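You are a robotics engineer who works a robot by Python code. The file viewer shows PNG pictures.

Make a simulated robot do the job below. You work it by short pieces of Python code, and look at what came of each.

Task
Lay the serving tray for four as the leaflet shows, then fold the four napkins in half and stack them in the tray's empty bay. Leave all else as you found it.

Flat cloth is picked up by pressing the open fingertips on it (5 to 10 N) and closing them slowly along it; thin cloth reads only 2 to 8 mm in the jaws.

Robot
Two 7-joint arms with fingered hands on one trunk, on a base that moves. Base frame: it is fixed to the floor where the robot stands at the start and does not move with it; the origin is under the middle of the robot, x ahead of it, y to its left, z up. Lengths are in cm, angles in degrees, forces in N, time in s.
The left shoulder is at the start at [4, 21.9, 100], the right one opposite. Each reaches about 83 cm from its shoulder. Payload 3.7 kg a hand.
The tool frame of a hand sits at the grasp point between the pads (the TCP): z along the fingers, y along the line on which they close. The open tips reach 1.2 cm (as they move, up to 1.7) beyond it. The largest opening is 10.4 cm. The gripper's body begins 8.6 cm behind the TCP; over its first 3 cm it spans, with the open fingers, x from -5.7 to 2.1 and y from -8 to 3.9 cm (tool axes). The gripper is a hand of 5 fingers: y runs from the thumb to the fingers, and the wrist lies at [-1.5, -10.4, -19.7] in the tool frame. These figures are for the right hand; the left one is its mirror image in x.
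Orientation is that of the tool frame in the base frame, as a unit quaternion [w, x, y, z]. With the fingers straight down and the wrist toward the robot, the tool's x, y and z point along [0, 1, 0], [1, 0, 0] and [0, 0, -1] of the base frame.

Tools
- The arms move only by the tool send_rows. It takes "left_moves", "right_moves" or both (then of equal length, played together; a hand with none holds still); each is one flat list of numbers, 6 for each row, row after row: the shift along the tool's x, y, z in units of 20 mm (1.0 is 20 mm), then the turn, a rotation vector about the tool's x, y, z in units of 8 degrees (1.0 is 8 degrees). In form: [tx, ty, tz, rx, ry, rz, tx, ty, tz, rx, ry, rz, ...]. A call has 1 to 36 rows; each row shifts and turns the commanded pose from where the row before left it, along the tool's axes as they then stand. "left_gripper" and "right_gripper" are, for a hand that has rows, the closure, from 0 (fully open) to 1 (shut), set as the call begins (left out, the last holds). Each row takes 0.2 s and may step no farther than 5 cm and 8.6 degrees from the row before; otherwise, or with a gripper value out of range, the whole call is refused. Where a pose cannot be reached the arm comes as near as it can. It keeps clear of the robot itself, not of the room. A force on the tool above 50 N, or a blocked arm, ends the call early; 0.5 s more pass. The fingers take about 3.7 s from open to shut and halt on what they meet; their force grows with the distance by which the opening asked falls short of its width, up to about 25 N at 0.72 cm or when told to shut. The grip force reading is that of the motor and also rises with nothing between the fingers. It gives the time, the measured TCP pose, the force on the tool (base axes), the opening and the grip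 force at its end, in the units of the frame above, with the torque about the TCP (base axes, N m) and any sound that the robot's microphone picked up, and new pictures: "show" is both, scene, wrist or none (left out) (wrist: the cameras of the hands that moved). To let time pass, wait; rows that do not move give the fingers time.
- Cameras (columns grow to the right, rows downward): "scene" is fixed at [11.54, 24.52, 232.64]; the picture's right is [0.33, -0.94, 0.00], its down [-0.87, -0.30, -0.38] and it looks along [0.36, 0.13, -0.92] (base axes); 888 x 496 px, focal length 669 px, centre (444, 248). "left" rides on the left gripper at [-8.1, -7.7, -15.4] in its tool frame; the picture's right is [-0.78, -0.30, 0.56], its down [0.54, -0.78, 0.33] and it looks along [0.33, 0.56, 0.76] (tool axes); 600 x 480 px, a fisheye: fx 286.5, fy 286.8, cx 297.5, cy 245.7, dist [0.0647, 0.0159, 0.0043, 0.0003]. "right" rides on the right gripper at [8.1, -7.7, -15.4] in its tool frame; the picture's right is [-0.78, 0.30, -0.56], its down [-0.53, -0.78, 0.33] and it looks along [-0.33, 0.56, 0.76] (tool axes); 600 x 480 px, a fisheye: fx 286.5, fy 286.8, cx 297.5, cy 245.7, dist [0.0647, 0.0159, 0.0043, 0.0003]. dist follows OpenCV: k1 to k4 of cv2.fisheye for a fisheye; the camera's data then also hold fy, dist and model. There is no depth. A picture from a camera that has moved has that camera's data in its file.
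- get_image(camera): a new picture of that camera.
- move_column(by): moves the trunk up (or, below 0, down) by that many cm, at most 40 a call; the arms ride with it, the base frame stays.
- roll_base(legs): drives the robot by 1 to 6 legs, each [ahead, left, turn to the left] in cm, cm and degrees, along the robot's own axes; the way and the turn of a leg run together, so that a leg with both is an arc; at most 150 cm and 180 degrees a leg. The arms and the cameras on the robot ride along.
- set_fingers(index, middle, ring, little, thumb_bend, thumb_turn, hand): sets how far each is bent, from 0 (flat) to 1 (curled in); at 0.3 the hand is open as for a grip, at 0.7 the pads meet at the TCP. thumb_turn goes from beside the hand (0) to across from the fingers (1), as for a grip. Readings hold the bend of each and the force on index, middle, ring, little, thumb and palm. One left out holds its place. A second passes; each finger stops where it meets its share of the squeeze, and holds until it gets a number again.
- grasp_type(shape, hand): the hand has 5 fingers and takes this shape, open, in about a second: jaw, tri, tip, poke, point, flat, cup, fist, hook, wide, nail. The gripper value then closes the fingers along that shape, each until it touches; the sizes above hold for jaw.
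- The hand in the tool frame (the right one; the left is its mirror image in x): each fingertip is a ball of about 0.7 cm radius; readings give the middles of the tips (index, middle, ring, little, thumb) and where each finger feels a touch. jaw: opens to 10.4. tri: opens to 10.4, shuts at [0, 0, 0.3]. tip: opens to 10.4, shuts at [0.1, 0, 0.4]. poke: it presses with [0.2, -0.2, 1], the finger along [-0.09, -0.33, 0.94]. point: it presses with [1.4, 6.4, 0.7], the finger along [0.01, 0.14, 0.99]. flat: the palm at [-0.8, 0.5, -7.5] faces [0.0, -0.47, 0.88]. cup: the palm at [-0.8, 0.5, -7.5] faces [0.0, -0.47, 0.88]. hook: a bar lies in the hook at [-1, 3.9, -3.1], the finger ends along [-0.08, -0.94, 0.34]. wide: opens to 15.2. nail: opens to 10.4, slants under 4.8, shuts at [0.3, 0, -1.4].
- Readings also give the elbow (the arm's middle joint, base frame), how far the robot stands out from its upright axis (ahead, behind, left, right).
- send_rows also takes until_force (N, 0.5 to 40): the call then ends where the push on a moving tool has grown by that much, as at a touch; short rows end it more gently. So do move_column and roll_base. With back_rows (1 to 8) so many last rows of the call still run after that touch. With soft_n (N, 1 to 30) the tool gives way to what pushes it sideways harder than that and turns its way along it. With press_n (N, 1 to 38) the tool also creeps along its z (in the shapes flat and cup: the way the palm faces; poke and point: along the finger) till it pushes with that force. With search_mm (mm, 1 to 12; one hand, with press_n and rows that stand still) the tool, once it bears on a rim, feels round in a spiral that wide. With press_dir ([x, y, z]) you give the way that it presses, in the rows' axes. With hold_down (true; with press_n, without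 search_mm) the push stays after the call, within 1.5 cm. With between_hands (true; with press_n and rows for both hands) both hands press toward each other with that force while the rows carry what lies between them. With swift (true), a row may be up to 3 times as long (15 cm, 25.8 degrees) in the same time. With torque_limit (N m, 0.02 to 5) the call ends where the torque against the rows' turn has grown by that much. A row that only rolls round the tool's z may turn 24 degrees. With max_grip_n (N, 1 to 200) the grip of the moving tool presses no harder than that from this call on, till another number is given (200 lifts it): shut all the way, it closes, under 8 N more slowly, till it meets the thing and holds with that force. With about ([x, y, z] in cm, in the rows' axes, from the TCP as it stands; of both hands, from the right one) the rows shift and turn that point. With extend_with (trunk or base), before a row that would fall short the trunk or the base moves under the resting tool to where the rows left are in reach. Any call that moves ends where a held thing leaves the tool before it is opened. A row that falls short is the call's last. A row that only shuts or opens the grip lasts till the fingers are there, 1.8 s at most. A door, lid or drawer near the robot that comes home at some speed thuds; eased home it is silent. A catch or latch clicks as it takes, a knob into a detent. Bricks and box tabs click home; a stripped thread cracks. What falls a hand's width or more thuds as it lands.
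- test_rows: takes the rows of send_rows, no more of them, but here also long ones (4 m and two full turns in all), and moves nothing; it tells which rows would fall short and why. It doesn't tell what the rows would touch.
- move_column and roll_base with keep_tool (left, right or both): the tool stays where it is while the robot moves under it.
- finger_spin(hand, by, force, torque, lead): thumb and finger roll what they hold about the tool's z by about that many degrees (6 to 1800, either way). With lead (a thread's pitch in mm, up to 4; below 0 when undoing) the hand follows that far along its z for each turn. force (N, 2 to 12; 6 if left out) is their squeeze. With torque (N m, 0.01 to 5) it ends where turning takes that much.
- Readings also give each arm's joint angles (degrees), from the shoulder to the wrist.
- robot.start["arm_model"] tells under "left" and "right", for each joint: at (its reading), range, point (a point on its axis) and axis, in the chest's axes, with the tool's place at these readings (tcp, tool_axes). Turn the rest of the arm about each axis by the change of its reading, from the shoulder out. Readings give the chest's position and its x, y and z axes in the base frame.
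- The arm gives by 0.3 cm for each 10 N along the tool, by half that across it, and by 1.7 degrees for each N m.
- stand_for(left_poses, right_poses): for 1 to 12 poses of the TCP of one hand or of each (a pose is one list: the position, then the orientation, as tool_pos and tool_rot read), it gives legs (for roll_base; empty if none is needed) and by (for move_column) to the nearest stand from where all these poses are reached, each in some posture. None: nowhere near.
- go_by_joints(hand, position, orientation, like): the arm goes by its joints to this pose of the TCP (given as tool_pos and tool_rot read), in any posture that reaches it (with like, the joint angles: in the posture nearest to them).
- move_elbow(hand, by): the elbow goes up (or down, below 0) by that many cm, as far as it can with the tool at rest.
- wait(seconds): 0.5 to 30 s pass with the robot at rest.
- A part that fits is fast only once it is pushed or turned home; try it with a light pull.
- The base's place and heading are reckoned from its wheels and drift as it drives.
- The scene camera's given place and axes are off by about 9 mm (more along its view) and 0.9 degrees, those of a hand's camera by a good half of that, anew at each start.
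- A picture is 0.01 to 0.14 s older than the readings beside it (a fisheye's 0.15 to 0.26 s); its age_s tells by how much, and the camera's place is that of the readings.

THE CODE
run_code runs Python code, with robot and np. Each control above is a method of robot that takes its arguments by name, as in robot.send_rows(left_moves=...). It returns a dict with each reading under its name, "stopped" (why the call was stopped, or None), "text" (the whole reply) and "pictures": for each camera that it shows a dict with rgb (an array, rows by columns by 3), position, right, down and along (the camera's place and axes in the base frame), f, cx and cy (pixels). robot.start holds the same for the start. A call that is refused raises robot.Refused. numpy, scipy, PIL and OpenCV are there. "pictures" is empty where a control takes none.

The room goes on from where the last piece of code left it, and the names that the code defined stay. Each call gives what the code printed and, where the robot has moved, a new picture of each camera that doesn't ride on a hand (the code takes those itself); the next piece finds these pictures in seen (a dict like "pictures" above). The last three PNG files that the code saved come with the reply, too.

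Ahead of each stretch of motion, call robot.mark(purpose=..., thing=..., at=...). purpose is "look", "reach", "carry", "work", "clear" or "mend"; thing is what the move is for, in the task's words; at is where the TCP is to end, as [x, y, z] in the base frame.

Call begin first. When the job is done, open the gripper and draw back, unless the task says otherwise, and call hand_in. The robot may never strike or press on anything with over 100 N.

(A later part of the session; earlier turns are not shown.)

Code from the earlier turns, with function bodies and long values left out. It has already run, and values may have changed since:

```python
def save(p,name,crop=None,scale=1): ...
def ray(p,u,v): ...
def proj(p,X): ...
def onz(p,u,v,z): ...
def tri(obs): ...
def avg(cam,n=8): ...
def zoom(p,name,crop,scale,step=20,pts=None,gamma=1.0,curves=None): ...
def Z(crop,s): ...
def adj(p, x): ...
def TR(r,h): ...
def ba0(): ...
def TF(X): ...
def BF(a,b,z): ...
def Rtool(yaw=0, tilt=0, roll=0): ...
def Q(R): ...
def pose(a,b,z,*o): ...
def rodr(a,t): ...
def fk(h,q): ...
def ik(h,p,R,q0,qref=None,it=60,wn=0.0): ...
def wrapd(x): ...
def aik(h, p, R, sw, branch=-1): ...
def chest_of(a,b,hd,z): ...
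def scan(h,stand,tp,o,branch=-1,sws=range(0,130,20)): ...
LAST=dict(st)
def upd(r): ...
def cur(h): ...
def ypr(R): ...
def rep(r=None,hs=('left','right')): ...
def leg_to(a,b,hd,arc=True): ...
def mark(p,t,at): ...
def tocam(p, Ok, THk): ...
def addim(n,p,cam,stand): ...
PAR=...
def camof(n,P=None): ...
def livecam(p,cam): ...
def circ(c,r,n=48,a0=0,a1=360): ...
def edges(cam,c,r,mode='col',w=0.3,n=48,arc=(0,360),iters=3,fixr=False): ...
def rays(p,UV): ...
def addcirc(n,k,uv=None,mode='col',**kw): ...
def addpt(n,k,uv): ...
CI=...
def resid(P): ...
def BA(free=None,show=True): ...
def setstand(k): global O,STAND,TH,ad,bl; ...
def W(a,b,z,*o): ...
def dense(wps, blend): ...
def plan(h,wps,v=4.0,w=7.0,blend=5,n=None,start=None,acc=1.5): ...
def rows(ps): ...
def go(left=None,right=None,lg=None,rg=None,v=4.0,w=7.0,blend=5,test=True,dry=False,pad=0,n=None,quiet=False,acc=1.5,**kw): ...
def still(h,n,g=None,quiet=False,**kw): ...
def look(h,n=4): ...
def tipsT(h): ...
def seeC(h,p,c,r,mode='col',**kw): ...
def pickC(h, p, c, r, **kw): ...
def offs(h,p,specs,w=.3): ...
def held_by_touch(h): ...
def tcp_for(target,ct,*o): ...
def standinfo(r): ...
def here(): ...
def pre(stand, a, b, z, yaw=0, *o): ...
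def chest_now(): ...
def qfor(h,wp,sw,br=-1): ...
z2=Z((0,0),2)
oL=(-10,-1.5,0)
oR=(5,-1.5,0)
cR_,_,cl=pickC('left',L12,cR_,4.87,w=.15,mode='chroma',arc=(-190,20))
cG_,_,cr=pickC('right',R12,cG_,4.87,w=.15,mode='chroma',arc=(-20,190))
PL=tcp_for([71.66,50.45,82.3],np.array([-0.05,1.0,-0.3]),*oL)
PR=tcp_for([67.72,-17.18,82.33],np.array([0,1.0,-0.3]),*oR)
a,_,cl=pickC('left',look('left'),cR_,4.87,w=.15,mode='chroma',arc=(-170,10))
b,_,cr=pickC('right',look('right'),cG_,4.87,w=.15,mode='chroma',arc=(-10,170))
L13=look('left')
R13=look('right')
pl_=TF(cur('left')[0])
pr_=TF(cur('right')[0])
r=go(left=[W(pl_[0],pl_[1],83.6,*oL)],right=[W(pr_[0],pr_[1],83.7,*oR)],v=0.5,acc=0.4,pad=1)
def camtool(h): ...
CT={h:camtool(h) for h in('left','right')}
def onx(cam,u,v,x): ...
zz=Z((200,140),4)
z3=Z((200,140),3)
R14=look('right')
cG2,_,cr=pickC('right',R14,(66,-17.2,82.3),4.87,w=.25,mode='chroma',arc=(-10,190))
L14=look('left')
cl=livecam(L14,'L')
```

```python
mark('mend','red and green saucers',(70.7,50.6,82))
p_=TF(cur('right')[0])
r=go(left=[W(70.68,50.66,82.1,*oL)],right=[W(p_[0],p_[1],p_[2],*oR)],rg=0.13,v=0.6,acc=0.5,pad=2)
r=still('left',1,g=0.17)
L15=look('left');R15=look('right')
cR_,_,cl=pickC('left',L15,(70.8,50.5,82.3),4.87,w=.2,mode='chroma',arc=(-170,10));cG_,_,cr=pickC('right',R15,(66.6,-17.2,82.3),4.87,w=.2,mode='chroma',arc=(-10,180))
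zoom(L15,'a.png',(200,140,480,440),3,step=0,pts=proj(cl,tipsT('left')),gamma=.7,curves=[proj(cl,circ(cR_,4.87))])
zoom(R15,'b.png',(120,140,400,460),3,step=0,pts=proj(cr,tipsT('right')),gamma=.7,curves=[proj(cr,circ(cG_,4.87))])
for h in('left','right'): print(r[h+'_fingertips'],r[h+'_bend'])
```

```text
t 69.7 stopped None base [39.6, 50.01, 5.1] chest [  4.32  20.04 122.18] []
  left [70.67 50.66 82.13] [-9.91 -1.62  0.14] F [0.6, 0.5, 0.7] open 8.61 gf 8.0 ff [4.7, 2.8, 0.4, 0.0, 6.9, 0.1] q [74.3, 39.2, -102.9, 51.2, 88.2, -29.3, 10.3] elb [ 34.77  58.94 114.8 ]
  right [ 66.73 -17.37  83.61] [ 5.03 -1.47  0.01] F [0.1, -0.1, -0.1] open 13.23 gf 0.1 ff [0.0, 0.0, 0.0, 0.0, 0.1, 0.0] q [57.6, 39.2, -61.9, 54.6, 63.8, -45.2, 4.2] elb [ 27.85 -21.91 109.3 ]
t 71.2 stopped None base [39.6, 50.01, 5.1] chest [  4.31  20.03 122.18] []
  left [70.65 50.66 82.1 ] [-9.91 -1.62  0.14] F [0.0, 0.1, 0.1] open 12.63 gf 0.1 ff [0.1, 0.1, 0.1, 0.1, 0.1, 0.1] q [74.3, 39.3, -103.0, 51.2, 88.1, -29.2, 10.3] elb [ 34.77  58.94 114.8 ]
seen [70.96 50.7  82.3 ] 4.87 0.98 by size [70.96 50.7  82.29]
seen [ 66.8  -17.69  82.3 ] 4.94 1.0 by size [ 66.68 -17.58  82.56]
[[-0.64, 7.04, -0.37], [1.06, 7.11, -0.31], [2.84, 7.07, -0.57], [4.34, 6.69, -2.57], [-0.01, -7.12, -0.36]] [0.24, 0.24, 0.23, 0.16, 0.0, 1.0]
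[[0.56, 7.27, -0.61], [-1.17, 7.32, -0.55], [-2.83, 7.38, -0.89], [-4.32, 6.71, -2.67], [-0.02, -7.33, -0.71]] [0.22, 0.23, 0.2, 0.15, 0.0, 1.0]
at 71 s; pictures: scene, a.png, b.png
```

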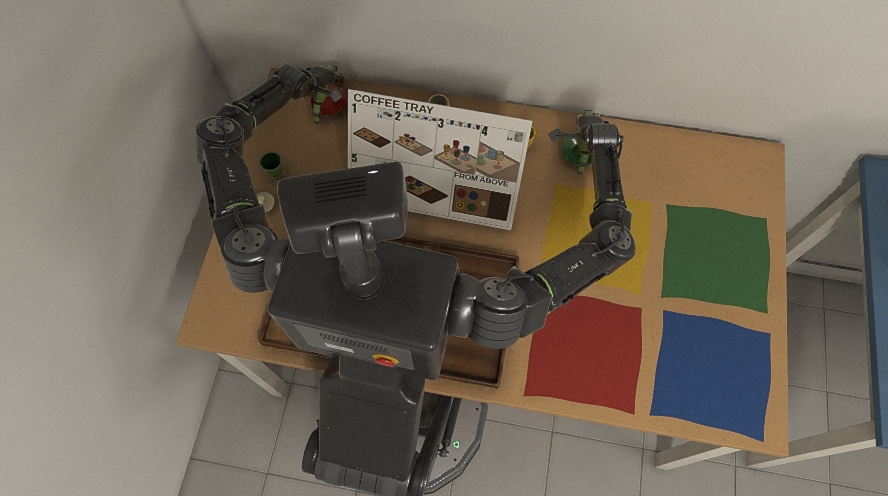

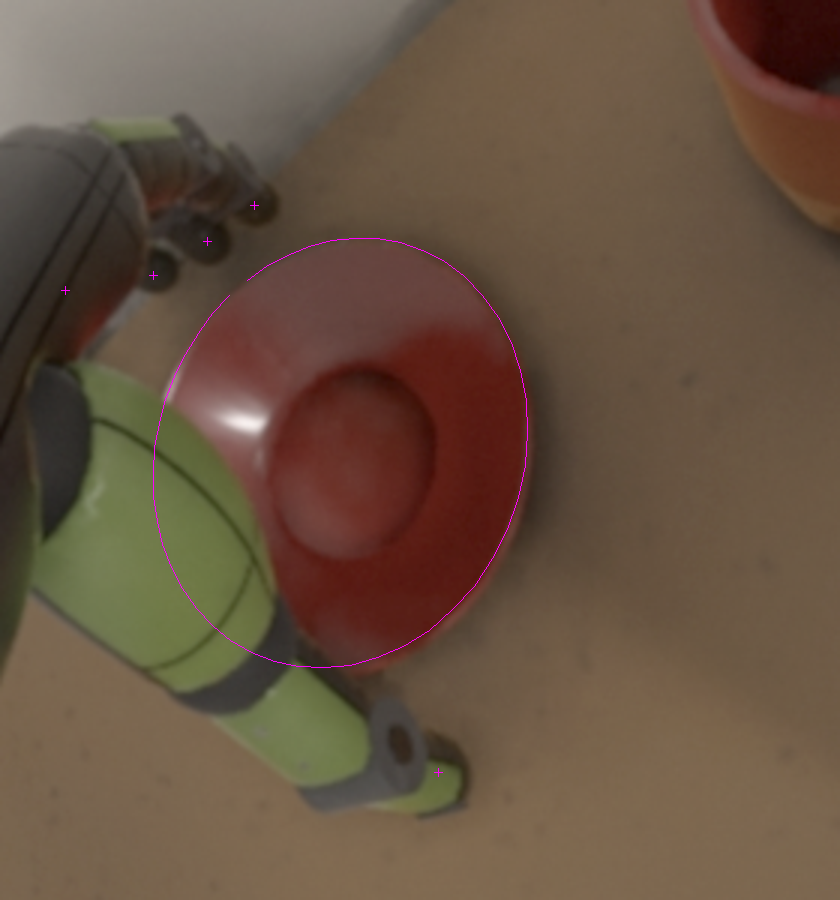

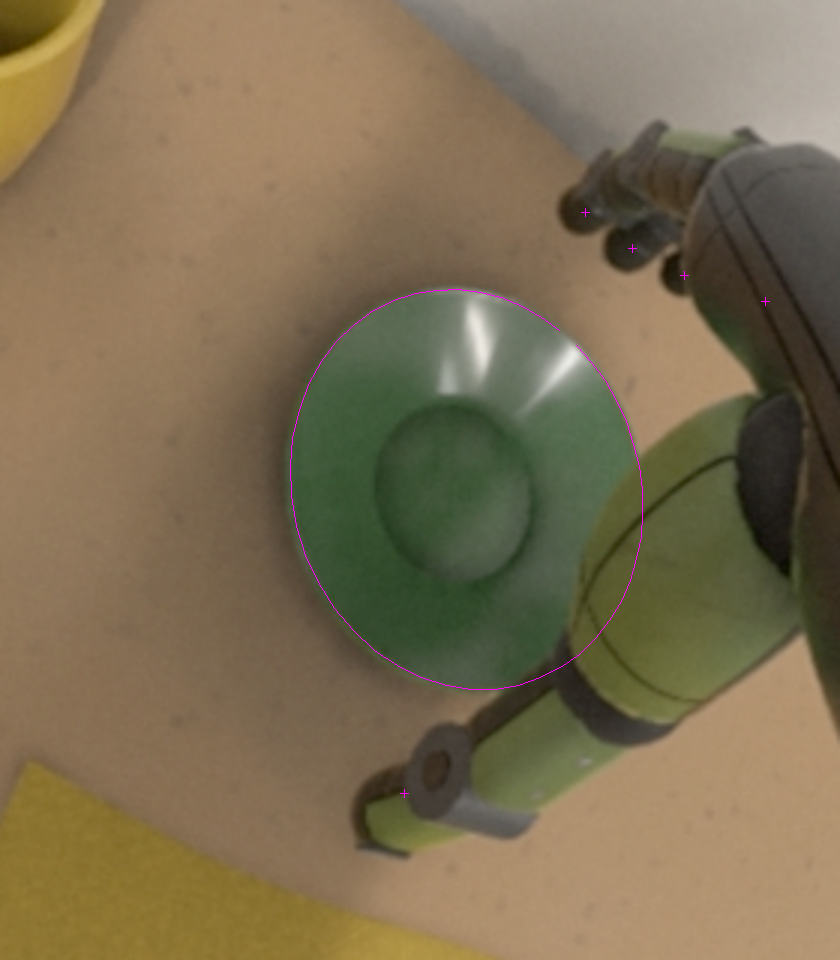

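```python
oL=(-10,0,0);oR=(5,0,0)
PL=tcp_for([70.96,50.7,82.3],np.array([0,.55,-0.42]),*oL);PR=tcp_for([66.75,-17.63,82.3],np.array([-0.05,.55,-0.42]),*oR);print(PL,PR)
r=go(left=[W(*PL,*oL)],right=[W(*PR,*oR)],v=1,until_force=4)
r=upd(robot.set_fingers(hand='right',thumb_bend=0.39,index=0.26,middle=0.26,ring=0.27));print(r['right_fingertips'],r['right_finger forces'],r['right_wrist_force'],r['right_bend'])
r=upd(robot.set_fingers(hand='right',index=0.42,middle=0.42,ring=0.42));rep(r,['right']);print(r['right_fingertips'],r.get('right_touch'),r['right_bend'])
```

```text
[70.42 50.8  81.88] [ 66.2  -17.63  81.88]
t 72.4 stopped None base [39.6, 50.01, 5.1] chest [  4.29  20.03 122.18] []
  left [70.44 50.75 81.91] [-9.91  0.   -0.32] F [0.1, 0.1, 0.0] open 12.63 gf 0.1 ff [0.0, 0.1, 0.0, 0.0, 0.0, 0.0] q [73.8, 40.6, -103.2, 53.3, 86.3, -26.8, 12.3] elb [ 34.27  59.62 114.71]
  right [ 66.17 -17.63  81.85] [ 5.03 -0.23  0.11] F [0.1, -0.1, 0.1] open 13.23 gf 0.0 ff [0.0, 0.0, 0.1, 0.0, 0.0, 0.1] q [55.0, 39.7, -61.5, 54.8, 63.6, -41.7, 3.9] elb [ 27.1  -22.11 108.4 ]
[[0.68, 6.61, -0.08], [-1.1, 6.71, 0.07], [-2.82, 6.63, -0.18], [-4.33, 6.78, -2.71], [-1.7, -5.85, -0.1]] [0.0, 0.0, 0.0, 0.1, 0.0, 0.0] [0.1, 0.0, 0.0] [0.26, 0.26, 0.25, 0.15, 0.13, 1.0]
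t 74.9 stopped None base [39.6, 50.01, 5.1] chest [  4.31  20.04 122.18] []
  right [ 66.18 -17.59  81.88] [ 5.1  -0.23  0.11] F [0.2, 0.2, -0.2] open 9.69 gf 1.6 ff [0.0, 1.7, 0.0, 0.1, 1.6, 0.1] q [55.1, 39.7, -61.5, 55.0, 63.5, -41.8, 4.1] elb [ 27.1  -22.11 108.4 ]
[[0.74, 5.32, 0.5], [-1.06, 4.7, 0.36], [-2.65, 5.17, 0.01], [-4.33, 6.78, -2.71], [-1.97, -5.49, -0.11]] [None, [-1.0, 4.53, -0.21], None, None, [-1.67, -4.94, -0.12]] [0.35, 0.39, 0.36, 0.14, 0.33, 1.0]
at 75 s; pictures: scene
```

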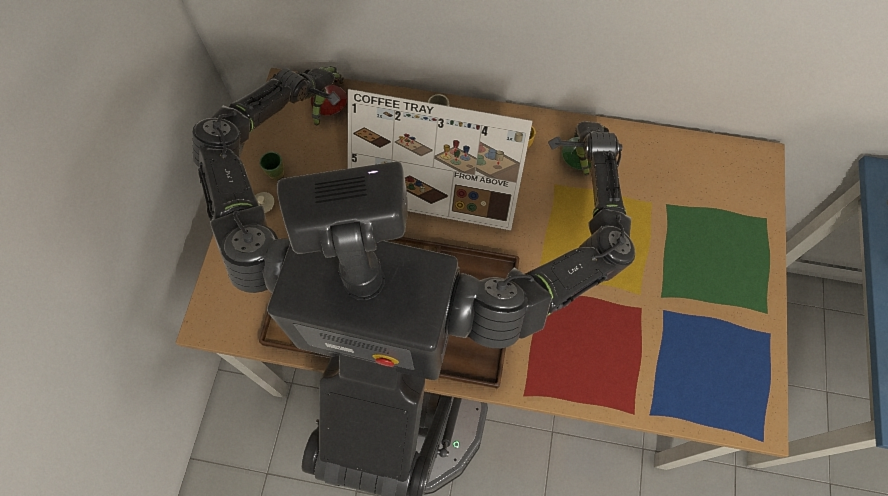

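```python
r=upd(robot.set_fingers(hand='right',thumb_bend=0.39,thumb_turn=1.0,index=0.26,middle=0.26,ring=0.27));print(r['right_fingertips'],r['right_finger forces'],r['right_wrist_force'],r['right_bend'])
R15=look('right');cG_,_,cr=pickC('right',R15,(66.6,-17.4,82.3),4.87,w=.2,mode='chroma',arc=(-10,170))
zoom(R15,'b.png',(120,140,400,460),3,step=0,pts=proj(cr,tipsT('right')),gamma=.7,curves=[proj(cr,circ(cG_,4.87))])
p,R=cur('right');print(R.T@(BF(*cG_)-p))
```

```text
[[0.69, 6.36, 0.04], [-1.18, 6.25, 0.3], [-2.86, 6.32, -0.13], [-4.31, 6.81, -2.77], [-0.99, -5.94, 0.03]] [0.1, 0.0, 0.0, 0.0, 0.0, 0.0] [0.1, 0.0, -0.1] [0.26, 0.28, 0.27, 0.15, 0.38, 1.0]
seen [ 65.7 -17.8  82.3] 4.99 0.9 by size [ 65.51 -17.62  82.68]
[-0.17 -0.51 -0.41]
at 76 s; pictures: scene, b.png
```

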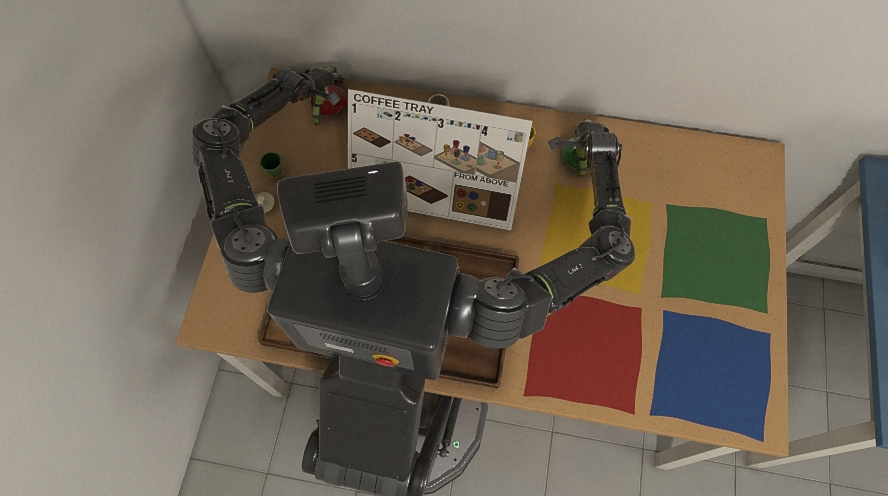

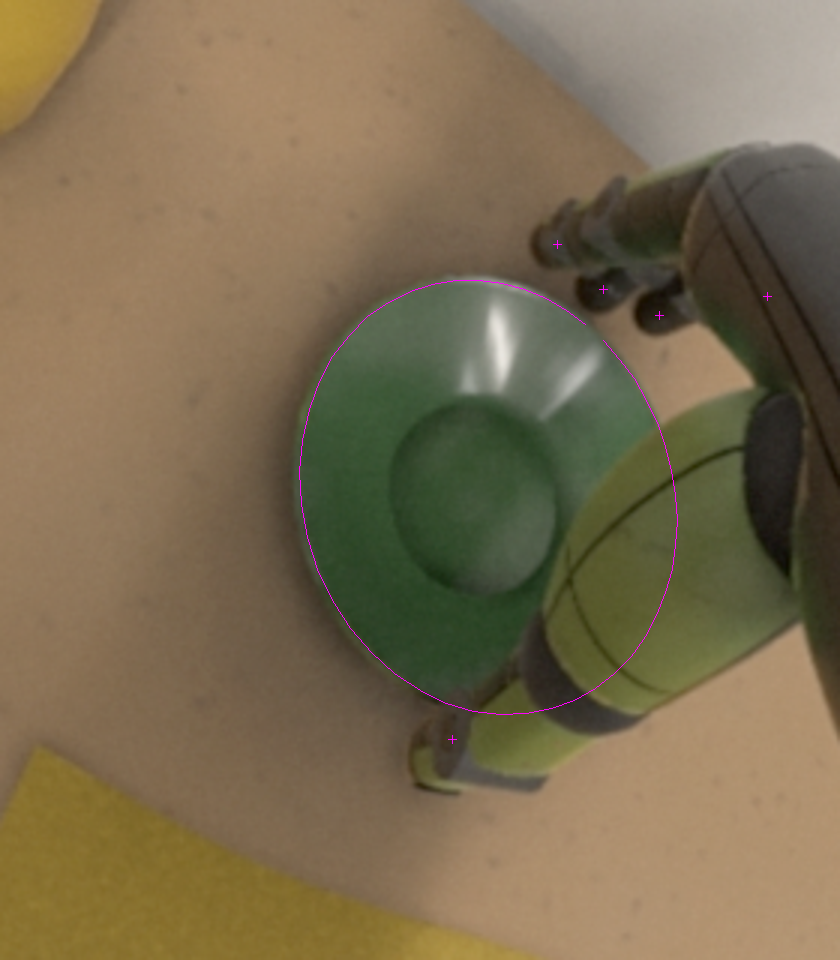

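```python
r=upd(robot.wait(seconds=0.8));print(r['right_fingertips'],r['right_finger forces'],r['right_wrist_force'],r['right_bend'])
```

```text
[[0.69, 6.36, 0.04], [-1.11, 6.49, 0.23], [-2.86, 6.32, -0.13], [-4.31, 6.81, -2.77], [-0.99, -5.94, 0.03]] [0.1, 0.1, 0.0, 0.0, 0.0, 0.0] [0.1, 0.0, 0.0] [0.26, 0.26, 0.27, 0.15, 0.2, 1.0]
at 77 s; pictures: scene
```

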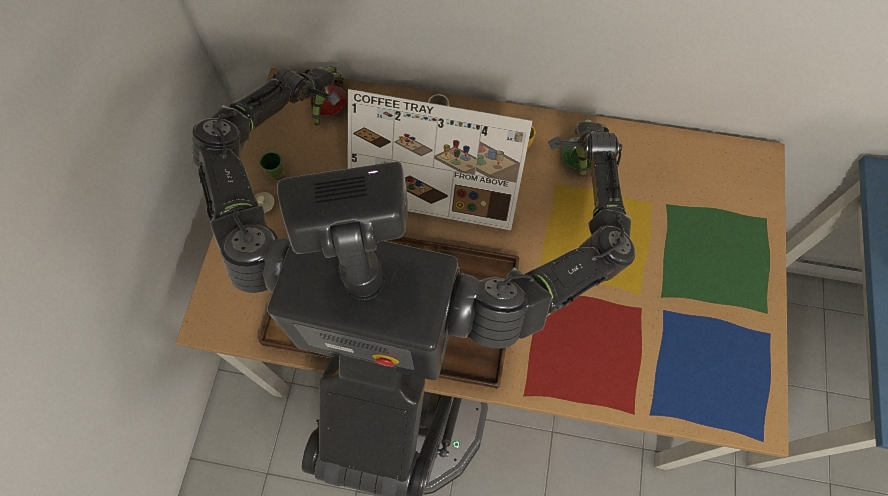

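```python
r=upd(robot.grasp_type(shape='jaw',hand='right'));print(r['right_fingertips'],r['right_finger forces'],r['right_wrist_force'],r['right_bend'])
r=upd(robot.set_fingers(hand='right',thumb_bend=0.48));rep(r,['right']);print(r['right_fingertips'],r.get('right_touch'),r['right_bend'])
R15=look('right');cr=livecam(R15,'R')
zoom(R15,'b.png',(120,140,400,460),3,step=0,pts=proj(cr,tipsT('right')),gamma=.7)
```

```text
[[0.6, 5.84, 0.31], [-1.08, 5.94, 0.37], [-2.85, 5.97, -0.02], [-4.39, 6.02, -2.15], [-0.11, -5.98, 0.18]] [0.0, 0.0, 0.0, 0.1, 0.0, 0.1] [0.0, 0.0, -0.1] [0.3, 0.3, 0.3, 0.27, 0.28, 0.98]
t 79.2 stopped None base [39.6, 50.01, 5.1] chest [  4.3   20.03 122.18] []
  right [ 66.18 -17.6   81.88] [ 5.1  -0.23  0.11] F [-0.1, 0.0, -0.2] open 9.13 gf 6.8 ff [4.7, 2.1, 0.1, 0.0, 7.1, 0.1] q [55.1, 39.8, -61.5, 55.0, 63.5, -41.8, 4.1] elb [ 27.1  -22.11 108.4 ]
[[0.49, 6.38, 0.1], [-1.08, 6.14, 0.32], [-2.75, 5.88, 0.09], [-4.29, 5.67, -1.9], [0.47, -4.31, 0.35]] [[0.42, 5.73, -0.29], [-0.98, 5.68, -0.17], None, None, [0.48, -3.81, -0.12]] [0.26, 0.29, 0.3, 0.31, 0.51, 0.96]
at 79 s; pictures: scene, b.png
```

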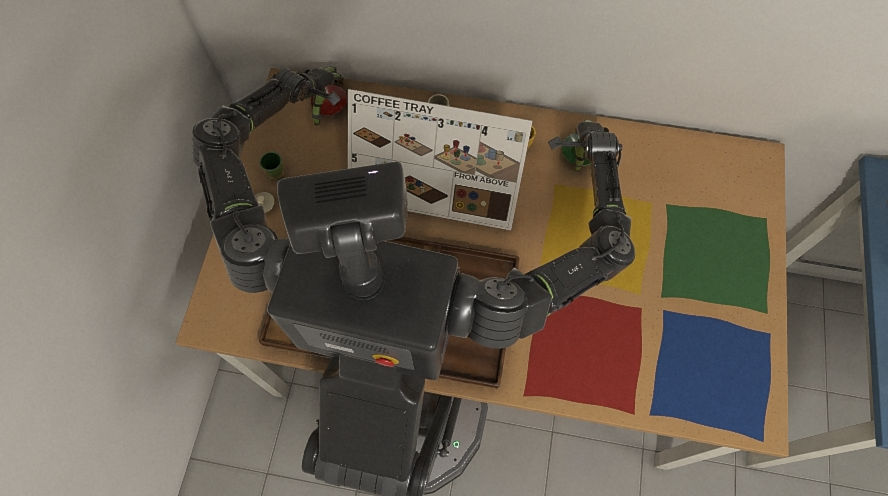

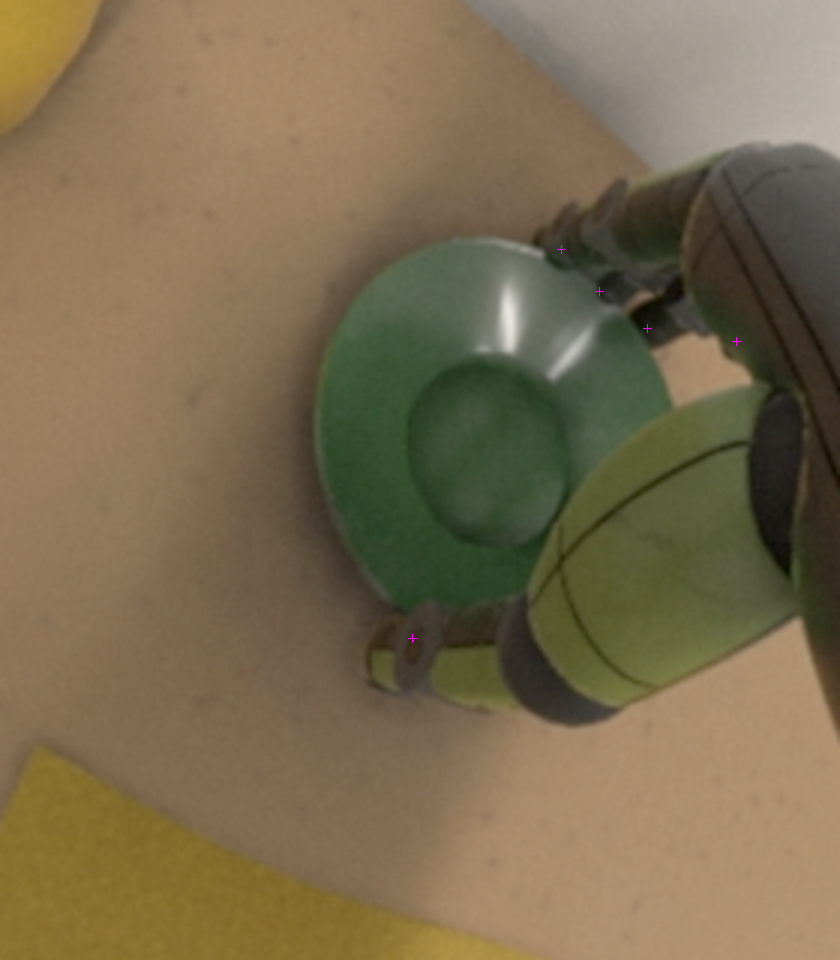

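```python
r=upd(robot.grasp_type(shape='jaw',hand='left'))
r=upd(robot.set_fingers(hand='left',thumb_bend=0.48));rep(r,['left']);print(r['left_fingertips'],r.get('left_touch'),r['left_bend'])
if r['left_grasp_force']>4:
    mark('carry','red and green saucers',(25.8,42.6,82.8))
    pl_=TF(cur('left')[0]);pr_=TF(cur('right')[0])
    r=go(left=[W(pl_[0],pl_[1],83.6,*oL)],right=[W(pr_[0],pr_[1],83.6,*oR)],v=0.5,acc=0.4,pad=2)
    for h in('left','right'): print(r[h+'_fingertips'],r.get(h+'_touch'))
```

```text
t 81.4 stopped None base [39.6, 50.01, 5.1] chest [  4.3   20.03 122.18] []
  left [70.42 50.78 81.87] [-9.91  0.   -0.32] F [0.2, 0.1, 0.2] open 9.41 gf 3.0 ff [2.8, 0.0, 0.0, 0.0, 3.0, 0.0] q [73.8, 40.6, -103.2, 53.2, 86.4, -26.8, 12.2] elb [ 34.24  59.52 114.69]
[[-0.64, 6.06, 0.18], [1.07, 5.86, 0.34], [2.7, 5.95, 0.0], [4.34, 5.79, -1.98], [-0.28, -4.85, 0.27]] [[-0.5, 5.25, -0.49], None, None, None, [-0.18, -4.28, -0.45]] [0.3, 0.3, 0.3, 0.31, 0.45, 0.97]
at 81 s; pictures: scene
```

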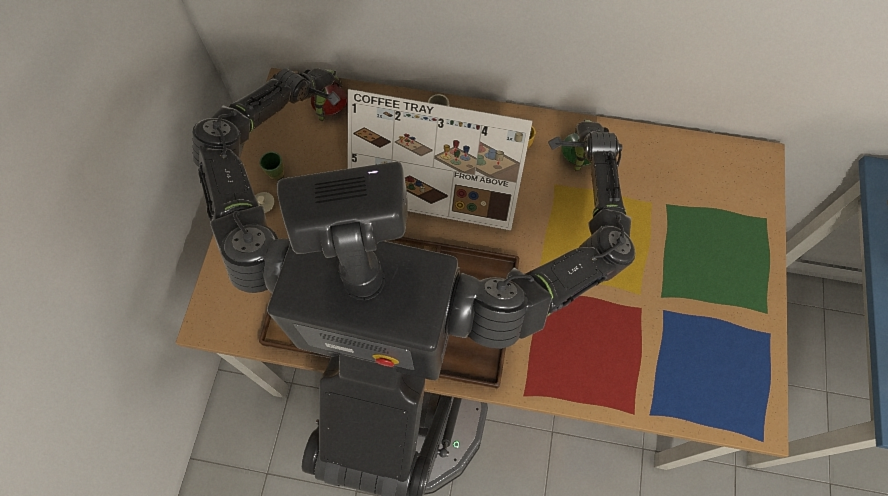

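```python
r=upd(robot.set_fingers(hand='left',thumb_bend=0.51,middle=0.345,ring=0.36));rep(r,['left']);print(r['left_fingertips'],r.get('left_touch'),r['left_bend'])
if r['left_grasp_force']>4:
    mark('carry','red and green saucers',(25.8,42.6,82.8))
    pl_=TF(cur('left')[0]);pr_=TF(cur('right')[0])
    r=go(left=[W(pl_[0],pl_[1],83.6,*oL)],right=[W(pr_[0],pr_[1],83.6,*oR)],v=0.5,acc=0.4,pad=2)
    for h in('left','right'): print(r[h+'_fingertips'],r.get(h+'_touch'))
```

```text
t 82.2 stopped None base [39.6, 50.01, 5.1] chest [  4.32  20.04 122.18] []
  left [70.43 50.77 81.86] [-9.91  0.   -0.32] F [0.1, 0.1, 0.0] open 9.21 gf 7.7 ff [4.8, 2.7, 0.1, 0.0, 8.0, 0.0] q [73.8, 40.6, -103.2, 53.2, 86.4, -26.8, 12.2] elb [ 34.24  59.52 114.69]
[[-0.62, 6.08, 0.06], [1.11, 5.55, 0.32], [2.69, 5.5, 0.04], [4.34, 5.79, -1.98], [-0.37, -4.66, 0.38]] [[-0.6, 5.48, -0.57], [1.07, 5.49, -0.53], None, None, [-0.31, -4.07, -0.53]] [0.3, 0.33, 0.34, 0.31, 0.51, 0.96]
t 83.7 stopped None base [39.6, 50.01, 5.1] chest [  4.32  20.04 122.18] []
  left [70.41 50.81 83.61] [-9.91  0.   -0.32] F [0.3, 0.0, -0.7] open 9.21 gf 8.3 ff [5.0, 3.1, 0.0, 0.0, 8.4, 0.1] q [75.8, 42.2, -103.3, 56.2, 84.6, -28.6, 14.4] elb [ 34.08  60.26 115.69]
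  right [ 66.23 -17.55  83.62] [5.1  0.18 0.14] F [0.0, 0.0, -1.0] open 9.13 gf 6.6 ff [4.4, 2.3, 0.1, 0.0, 7.1, 0.1] q [55.8, 41.3, -61.0, 58.2, 62.7, -43.6, 5.8] elb [ 26.8  -22.76 108.99]
[[-0.73, 6.15, 0.12], [1.04, 5.52, 0.41], [2.69, 5.38, 0.01], [4.34, 5.79, -1.98], [-0.37, -4.66, 0.38]] [[-0.61, 5.52, -0.62], [0.96, 5.45, -0.61], None, None, [-0.32, -4.09, -0.49]]
[[0.49, 6.38, 0.1], [-1.08, 6.14, 0.32], [-2.75, 5.88, 0.09], [-4.29, 5.67, -1.9], [0.47, -4.31, 0.35]] [[0.51, 5.64, -0.25], [-1.03, 5.85, -0.18], None, None, [0.3, -3.66, -0.13]]
at 84 s; pictures: scene
```

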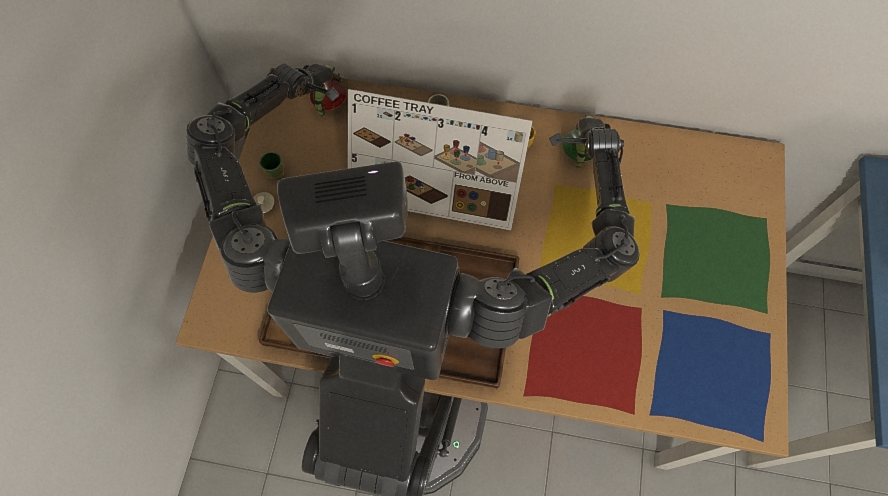

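```python
SA=(-21,21.2,-3.2,122)
for h,tp,o in [('left',(25,42.6,82.5),(0,)),('left',(47.5,59,85),(0,)),('left',(47.5,59,85),(10,)),('left',(43.4,44.7,85),(0,)),('left',(11.7,30.5,86),(-30,)),('left',(11.7,30.5,93),(-30,)),('right',(11.7,30.5,82.5),(40,)),('right',(11.7,30.5,88),(40,)),('right',(11.7,30.5,82.5),(20,))]:
    print(h,tp,o,scan(h,SA,tp,o))
r=go(left=[W(70.4,51,88,*oL),W(66,52.5,91.5,*oL)],right=[W(66.2,-17.8,86,*oR),W(60,-20,87.5,*oR)],v=2.5,acc=.7,blend=3)
for h in('left','right'): print(r.get(h+'_touch'))
if not r['stopped']:
    r=upd(robot.roll_base(legs=[[-25,0,0]]));rep(r)
    for h in('left','right'): print(r.get(h+'_touch'))
    L16=look('left');R16=look('right')
    for n,p,c in(('a.png',L16,'L'),('b.png',R16,'R')):
        cam=livecam(p,c);zoom(p,n,(0,0,600,480),2,step=0,curves=[proj(cam,circ(PAR['C'+k][:3],PAR['C'+k][3])) for k in('wR','wS','wG','lid')],pts=proj(cam,[PAR[k] for k in PAR if k[0]=='P']))
```

```text
left (25, 42.6, 82.5) (0,) [25, 29, 29, 29, 29, 29, 10]
left (47.5, 59, 85) (0,) [40, 40, 40, 40, 40, 40, 21]
left (47.5, 59, 85) (10,) [40, 44, 44, 44, 44, 44, 21]
left (43.4, 44.7, 85) (0,) [29, 40, 50, 57, 63, 44, 20]
left (11.7, 30.5, 86) (-30,) [6, 6, 6, 6, 6, 6, 6]
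left (11.7, 30.5, 93) (-30,) [-1, -1, -1, -1, -1, -1, -1]
right (11.7, 30.5, 82.5) (40,) [10, 21, 29, 34, 34, 30, 23]
right (11.7, 30.5, 88) (40,) [7, 18, 25, 28, 28, 28, 25]
right (11.7, 30.5, 82.5) (20,) [9, 18, 25, 26, 28, 24, 17]
t 85.7 stopped None base [39.6, 50.01, 5.1] chest [  4.24  20.02 122.15] []
  left [65.96 52.39 91.55] [-10.24   0.24   0.41] F [0.1, 0.0, -0.8] open 9.21 gf 7.9 ff [4.8, 3.1, 0.0, 0.0, 8.4, 0.0] q [87.0, 56.1, -106.0, 78.7, 75.7, -36.4, 25.4] elb [ 29.63  65.86 120.69]
  right [ 59.92 -20.02  87.48] [4.62 0.11 0.23] F [0.1, -0.1, -1.0] open 9.13 gf 6.7 ff [4.5, 2.1, 0.0, 0.1, 7.1, 0.1] q [51.2, 56.3, -58.7, 79.5, 61.7, -47.6, 14.6] elb [ 20.77 -28.25 111.1 ]
[[-0.62, 5.45, -0.68], [1.06, 5.41, -0.6], None, None, [-0.3, -4.13, -0.5]]
[[0.54, 5.68, -0.24], [-0.99, 5.8, -0.15], None, None, [0.33, -3.68, -0.12]]
t 88.1 stopped None base [14.84, 47.78, 4.8] chest [-20.86  21.27 122.16] []
  left [41.05 53.38 91.54] [-10.56   0.24   0.41] F [0.2, -0.2, -0.9] open 9.21 gf 8.3 ff [4.9, 3.2, 0.1, 0.0, 8.4, 0.0] q [87.0, 56.0, -106.0, 78.6, 75.8, -36.4, 25.3] elb [  4.81  66.94 120.6 ]
  right [ 34.69 -19.01  87.49] [4.37 0.11 0.23] F [-0.5, -0.1, -0.6] open 9.13 gf 6.7 ff [4.3, 2.1, 0.1, 0.1, 7.0, 0.0] q [51.2, 56.2, -58.7, 79.4, 61.8, -47.6, 14.5] elb [ -4.43 -27.1  111.11]
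[[-0.6, 5.45, -0.59], [0.95, 5.34, -0.59], None, None, [-0.26, -4.14, -0.5]]
[[0.45, 5.68, -0.19], [-1.01, 5.82, -0.18], None, None, [0.34, -3.77, -0.14]]
at 88 s; pictures: scene, a.png, b.png
```

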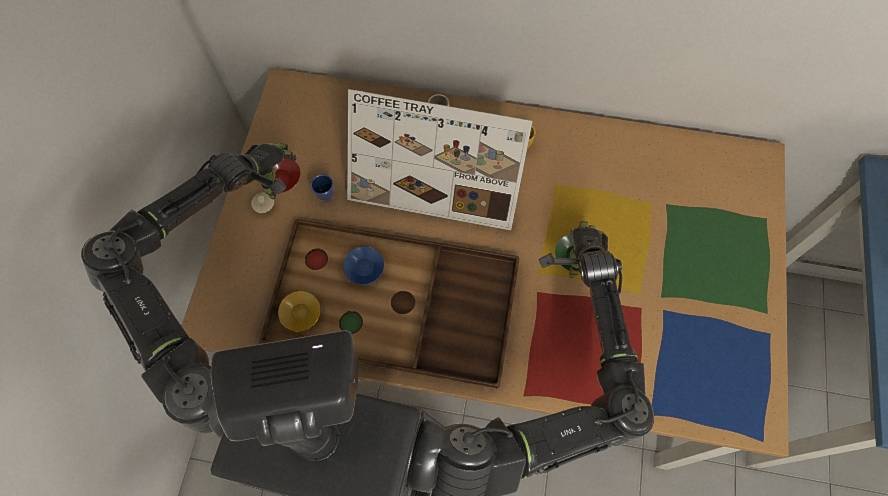

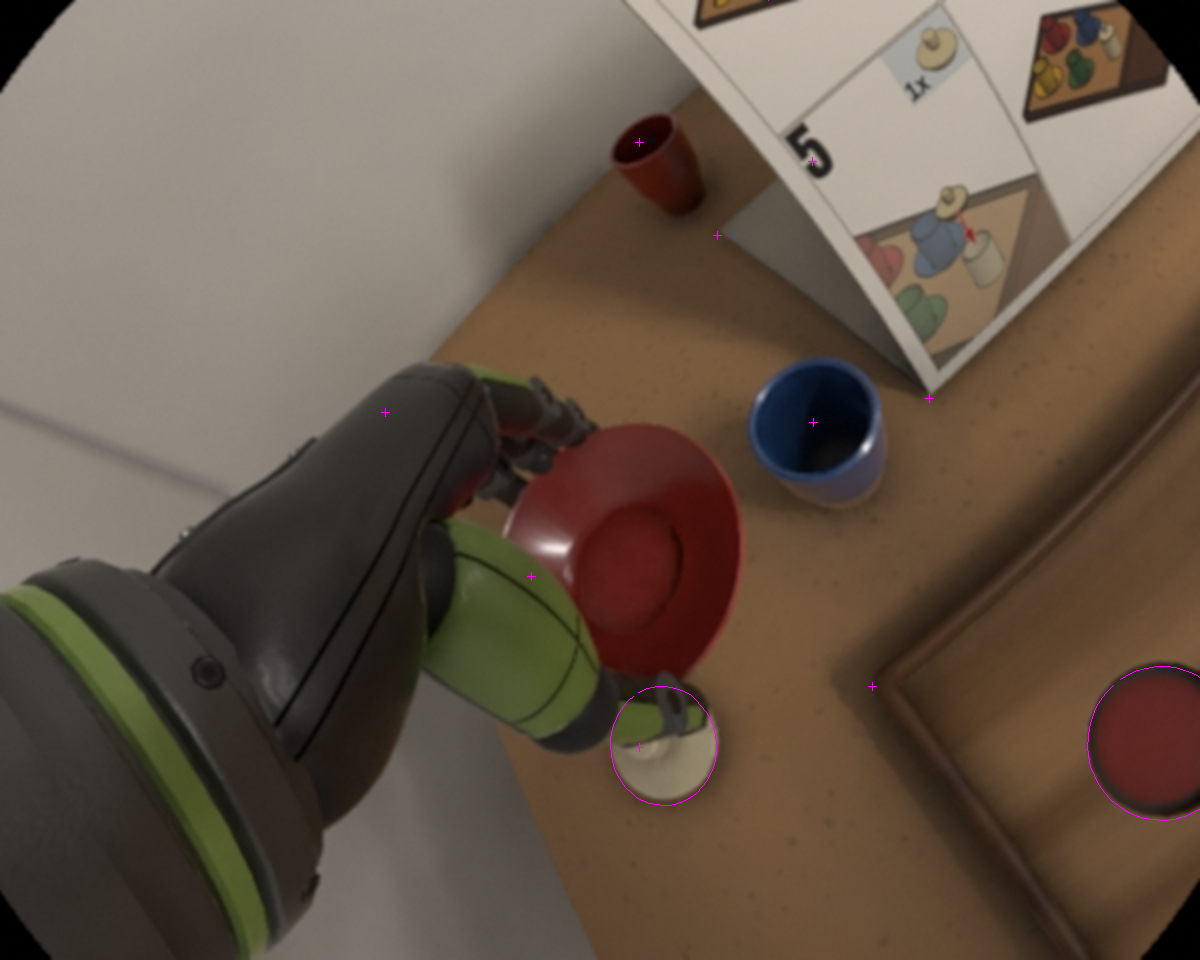

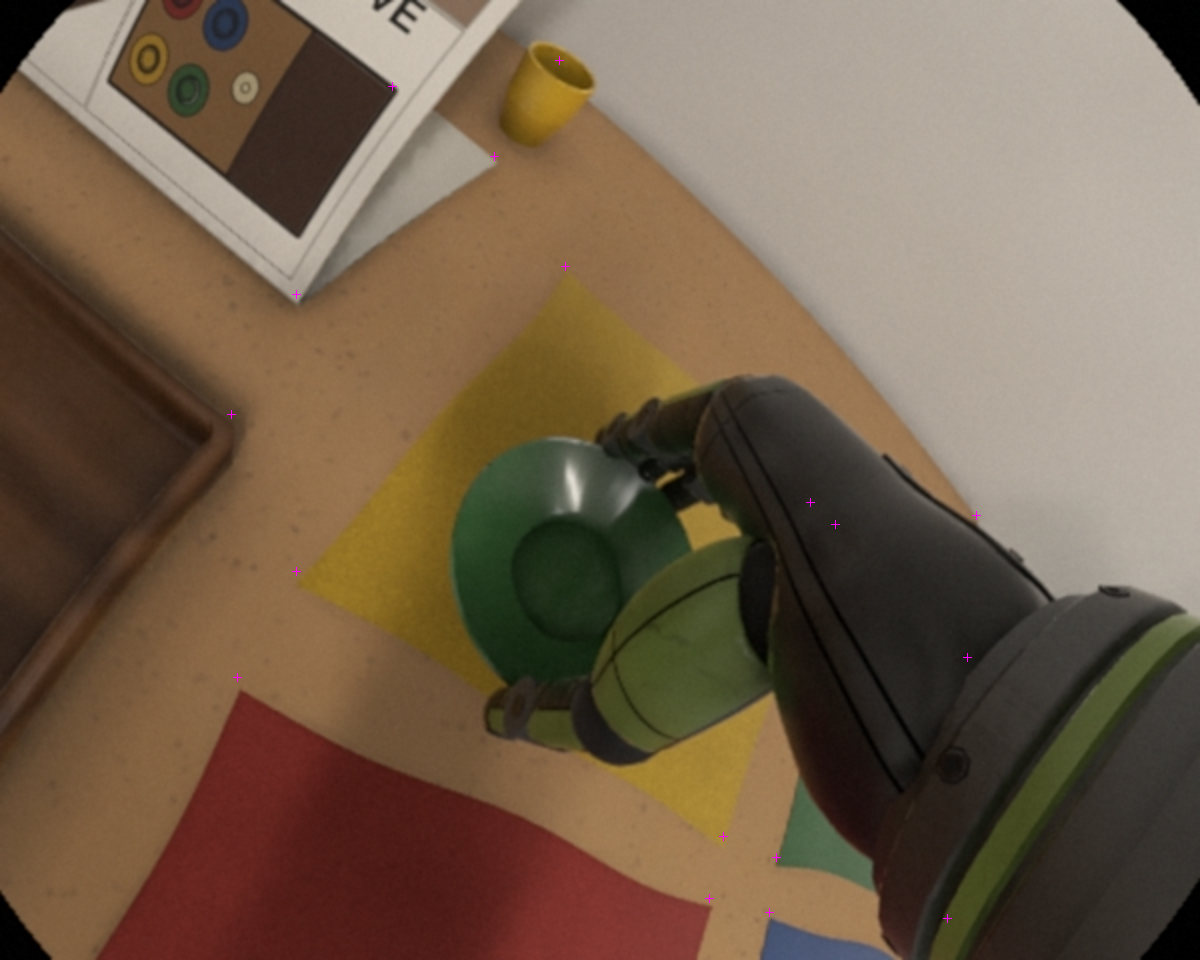

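```python
PAR['st3']=PAR['st2'].copy();setstand(3)
mark('carry','red saucer',(25.2,42.6,82.5))
r=go(left=[W(28,45,91,0),W(25.2,42.65,89,0),W(25.2,42.65,85.6,0)],right=[W(20,-10,88,12),W(14,6,87.5,25)],v=3,acc=.8,blend=[3,2])
for h in('left','right'): print(r.get(h+'_touch'))
L17=look('left');P=TF(cur('left')[0])
c,c2,cam=pickC('left',L17,P+[.7,0,.6],4.87,w=.15,mode='chroma',arc=(-150,10))
zoom(L17,'a.png',(0,0,600,480),2,step=0,curves=[proj(cam,circ(c,4.88))]+[proj(cam,circ(PAR['C'+k][:3],PAR['C'+k][3])) for k in CI if k[0]=='w'],pts=proj(cam,tipsT('left')),gamma=.7)
print(held_by_touch('left'))
```

```text
t 91.6 stopped None base [14.85, 47.77, 4.8] chest [-20.91  21.31 122.2 ] []
  left [25.16 42.61 85.6 ] [-0.27 -0.26 -0.23] F [0.1, 0.2, -0.8] open 9.21 gf 8.6 ff [4.9, 3.2, 0.0, 0.0, 8.4, 0.1] q [75.3, 59.6, -107.2, 118.2, 27.8, -58.9, 86.0] elb [  2.59  68.26 117.2 ]
  right [13.98  6.04 87.52] [24.73 -0.01  0.26] F [0.2, 0.0, -0.9] open 9.13 gf 6.8 ff [4.5, 2.2, 0.2, 0.0, 7.1, 0.0] q [35.6, 54.5, -65.3, 133.7, 27.5, -67.1, 47.5] elb [ -7.66 -26.26 106.61]
[[-0.62, 5.51, -0.6], [1.05, 5.38, -0.61], None, None, [-0.3, -4.09, -0.46]]
[[0.54, 5.69, -0.22], [-1.01, 5.82, -0.17], None, None, [0.3, -3.66, -0.12]]
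seen [26.03 42.67 86.2 ] 4.87 0.94 by size [26.02 42.66 86.21]
(array([-0.15,  0.72, -0.53]), np.float64(4.810414934035236))
at 92 s; pictures: scene, a.png
```

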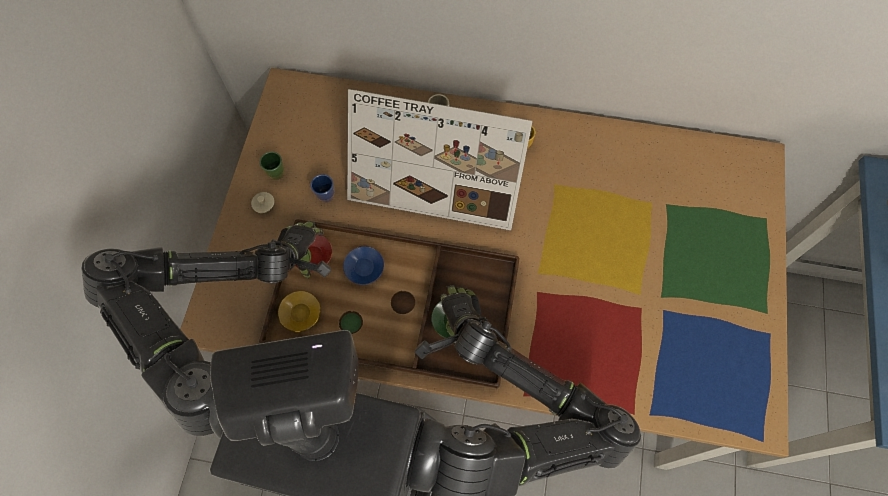

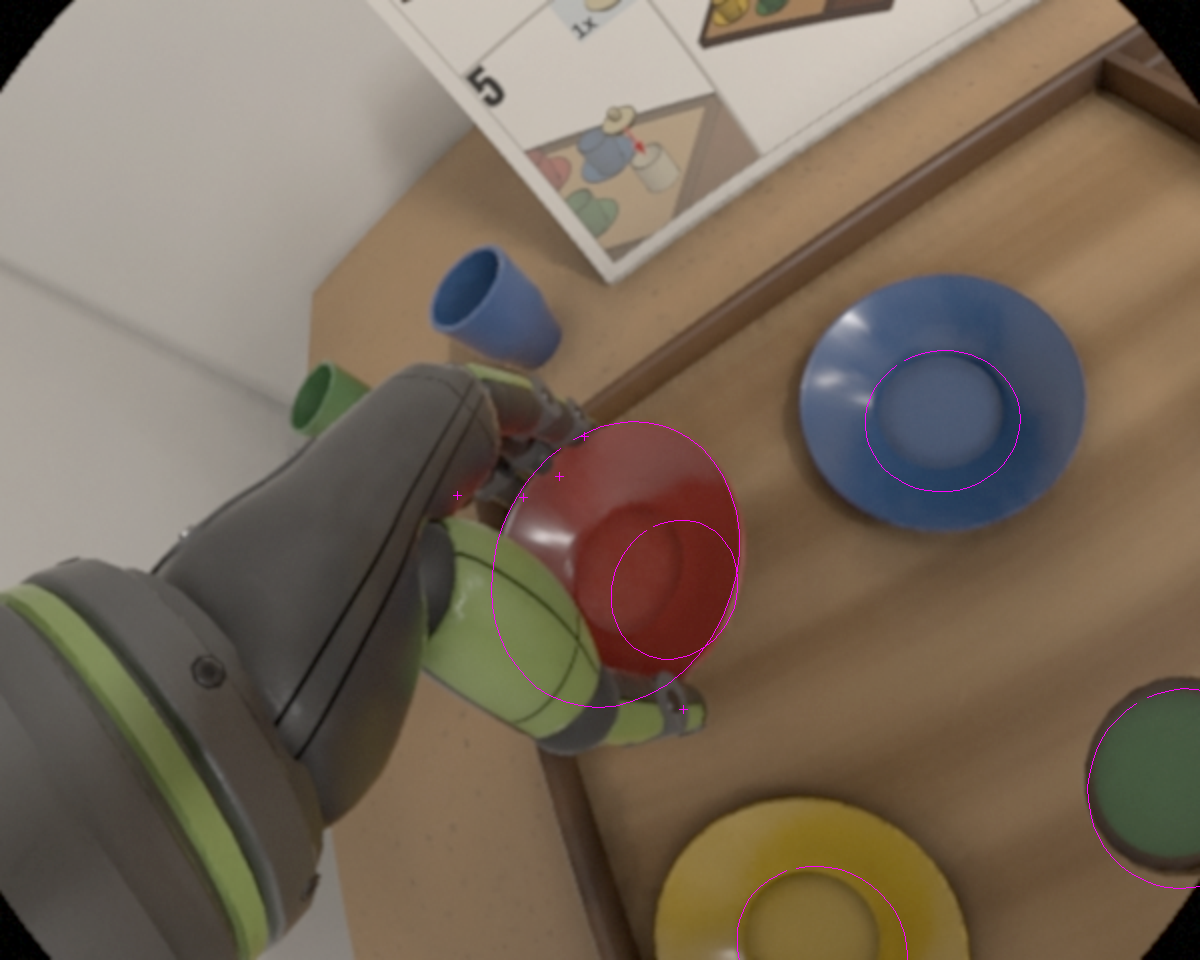

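```python
D=offs('left',L17,dict(wG=(-10,170)))
for k,arc in(('wB',(0,360)),('wY',(-80,100))):
    cc,c2,_=pickC('left',L17,np.r_[PAR['C'+k][:2],82.9]+[.3,0,0],4.88,w=.12,arc=arc);print(k,cc-PAR['C'+k][:3],c2-PAR['C'+k][:3])
print(PAR['CwR'])
R17=look('right');P=TF(cur('right')[0]);D2=offs('right',R17,dict(wS=(0,360),wG=(0,360)))
cam=livecam(R17,'R');zoom(R17,'a.png',(0,0,600,480),2,step=0,curves=[proj(cam,circ(PAR['C'+k][:3],PAR['C'+k][3])) for k in CI if k[0]=='w'],pts=proj(cam,tipsT('right')),gamma=.7)
```

```text
wG [ 0.36 -0.08  0.  ] 0.0 1.0 45
seen [26.05 30.36 82.9 ] 4.89 1.0 by size [26.04 30.37 82.92]
wB [ 0.28 -0.14  1.48] [ 0.27 -0.13  1.5 ]
seen [12.14 42.64 82.9 ] 4.98 1.0 by size [12.25 42.49 83.28]
wY [0.36 0.09 1.51] [ 0.46 -0.06  1.89]
[25.81 42.5  81.41  2.81]
wS [-0.39 -0.3   0.  ] 0.07 1.0 48
wG [-0.41 -0.18  0.  ] 0.05 1.0 48
at 92 s; pictures: a.png
```

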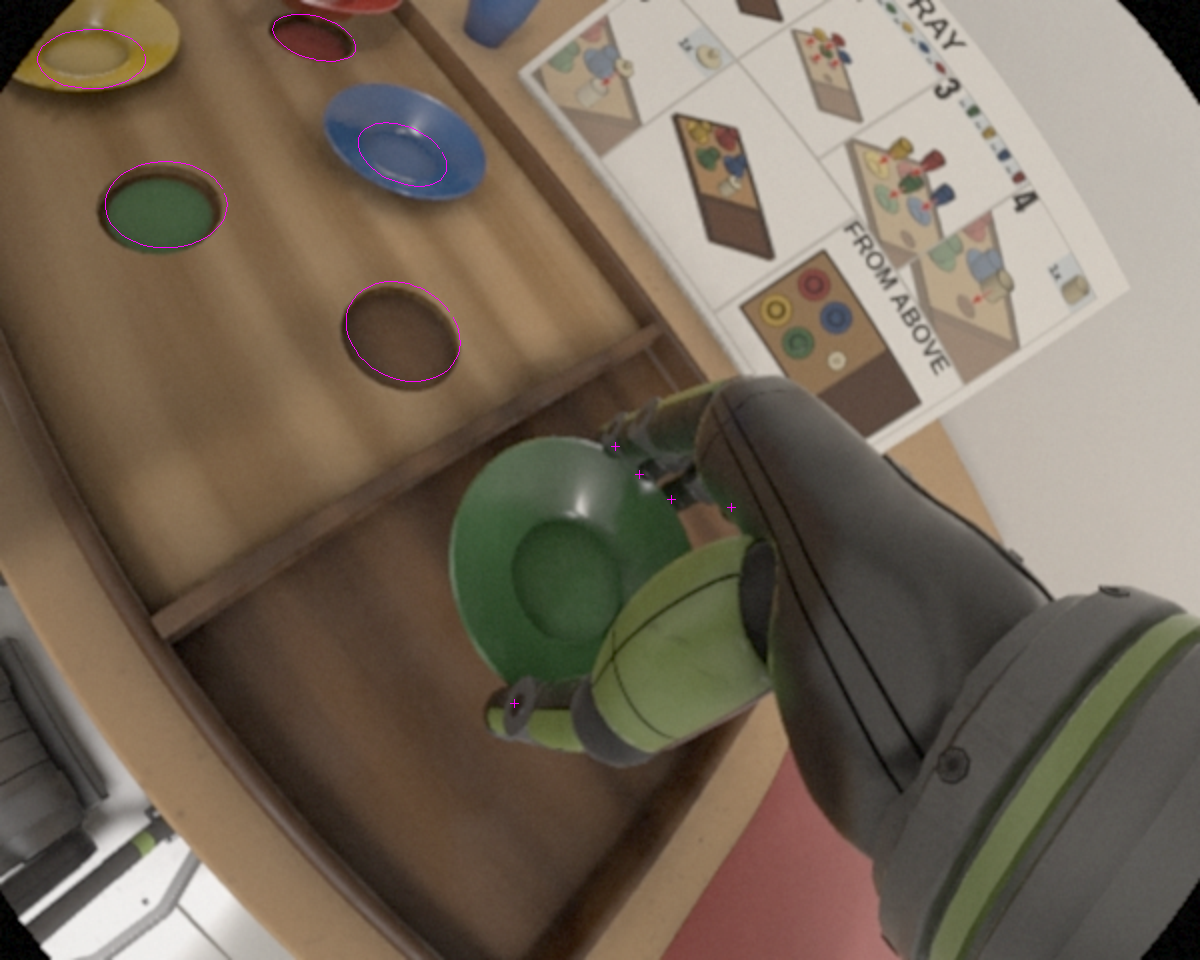

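```python
r=go(left=[W(25.32,42.46,84,0),W(25.32,42.46,82.0,0)],v=1.0,blend=1,until_force=2.5);print(r.get('left_touch'))
if TF(cur('left')[0])[2]<82.8:
    mark('clear','red saucer',(25.3,42.5,88))
    r=upd(robot.set_fingers(hand='left',thumb_bend=0.3,index=0.26,middle=0.26,ring=0.27));rep(r,['left']);print(r['left_fingertips'])
L18=look('left');c,c2,cam=pickC('left',L18,(26.14,42.42,82.9),4.87,w=.15,mode='chroma',arc=(-150,10))
zoom(L18,'a.png',(200,140,480,440),3,step=0,pts=proj(cam,tipsT('left')),gamma=.7,curves=[proj(cam,circ((26.14,42.42,82.9),4.87))])
```

```text
t 93.6 stopped stopped in row 4 (left hand): the force on the tool changed by as much as was asked; the commanded pose now lies on the row's line, as far along as the tool got base [14.85, 47.77, 4.8] chest [-20.93  21.27 122.22] []
  left [25.35 42.41 82.73] [ 0.31  0.32 -0.02] F [0.4, 0.0, 0.1] open 9.28 gf 7.0 ff [3.8, 2.8, 0.4, 0.1, 6.9, 0.0] q [70.7, 57.3, -107.0, 114.7, 22.7, -57.6, 89.2] elb [  3.08  67.5  115.49]
[[-0.67, 5.6, -0.63], [0.95, 5.57, -0.34], None, None, [-0.36, -3.95, -0.48]]
t 94.9 stopped None base [14.85, 47.77, 4.8] chest [-20.92  21.28 122.22] []
  left [25.34 42.45 82.72] [ 0.47  0.16 -0.01] F [0.2, 0.2, 0.1] open 10.5 gf 0.2 ff [0.0, 0.0, 0.1, 0.0, 0.0, 0.0] q [70.8, 57.3, -107.0, 114.7, 22.9, -57.6, 89.1] elb [  3.08  67.5  115.49]
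[[-0.74, 6.4, -0.03], [1.1, 6.37, 0.16], [2.8, 6.21, -0.1], [4.34, 5.79, -1.98], [-0.08, -5.46, 0.32]]
seen [26.29 42.61 82.9 ] 4.99 0.96 by size [26.08 42.44 83.26]
at 95 s; pictures: scene, a.png
```

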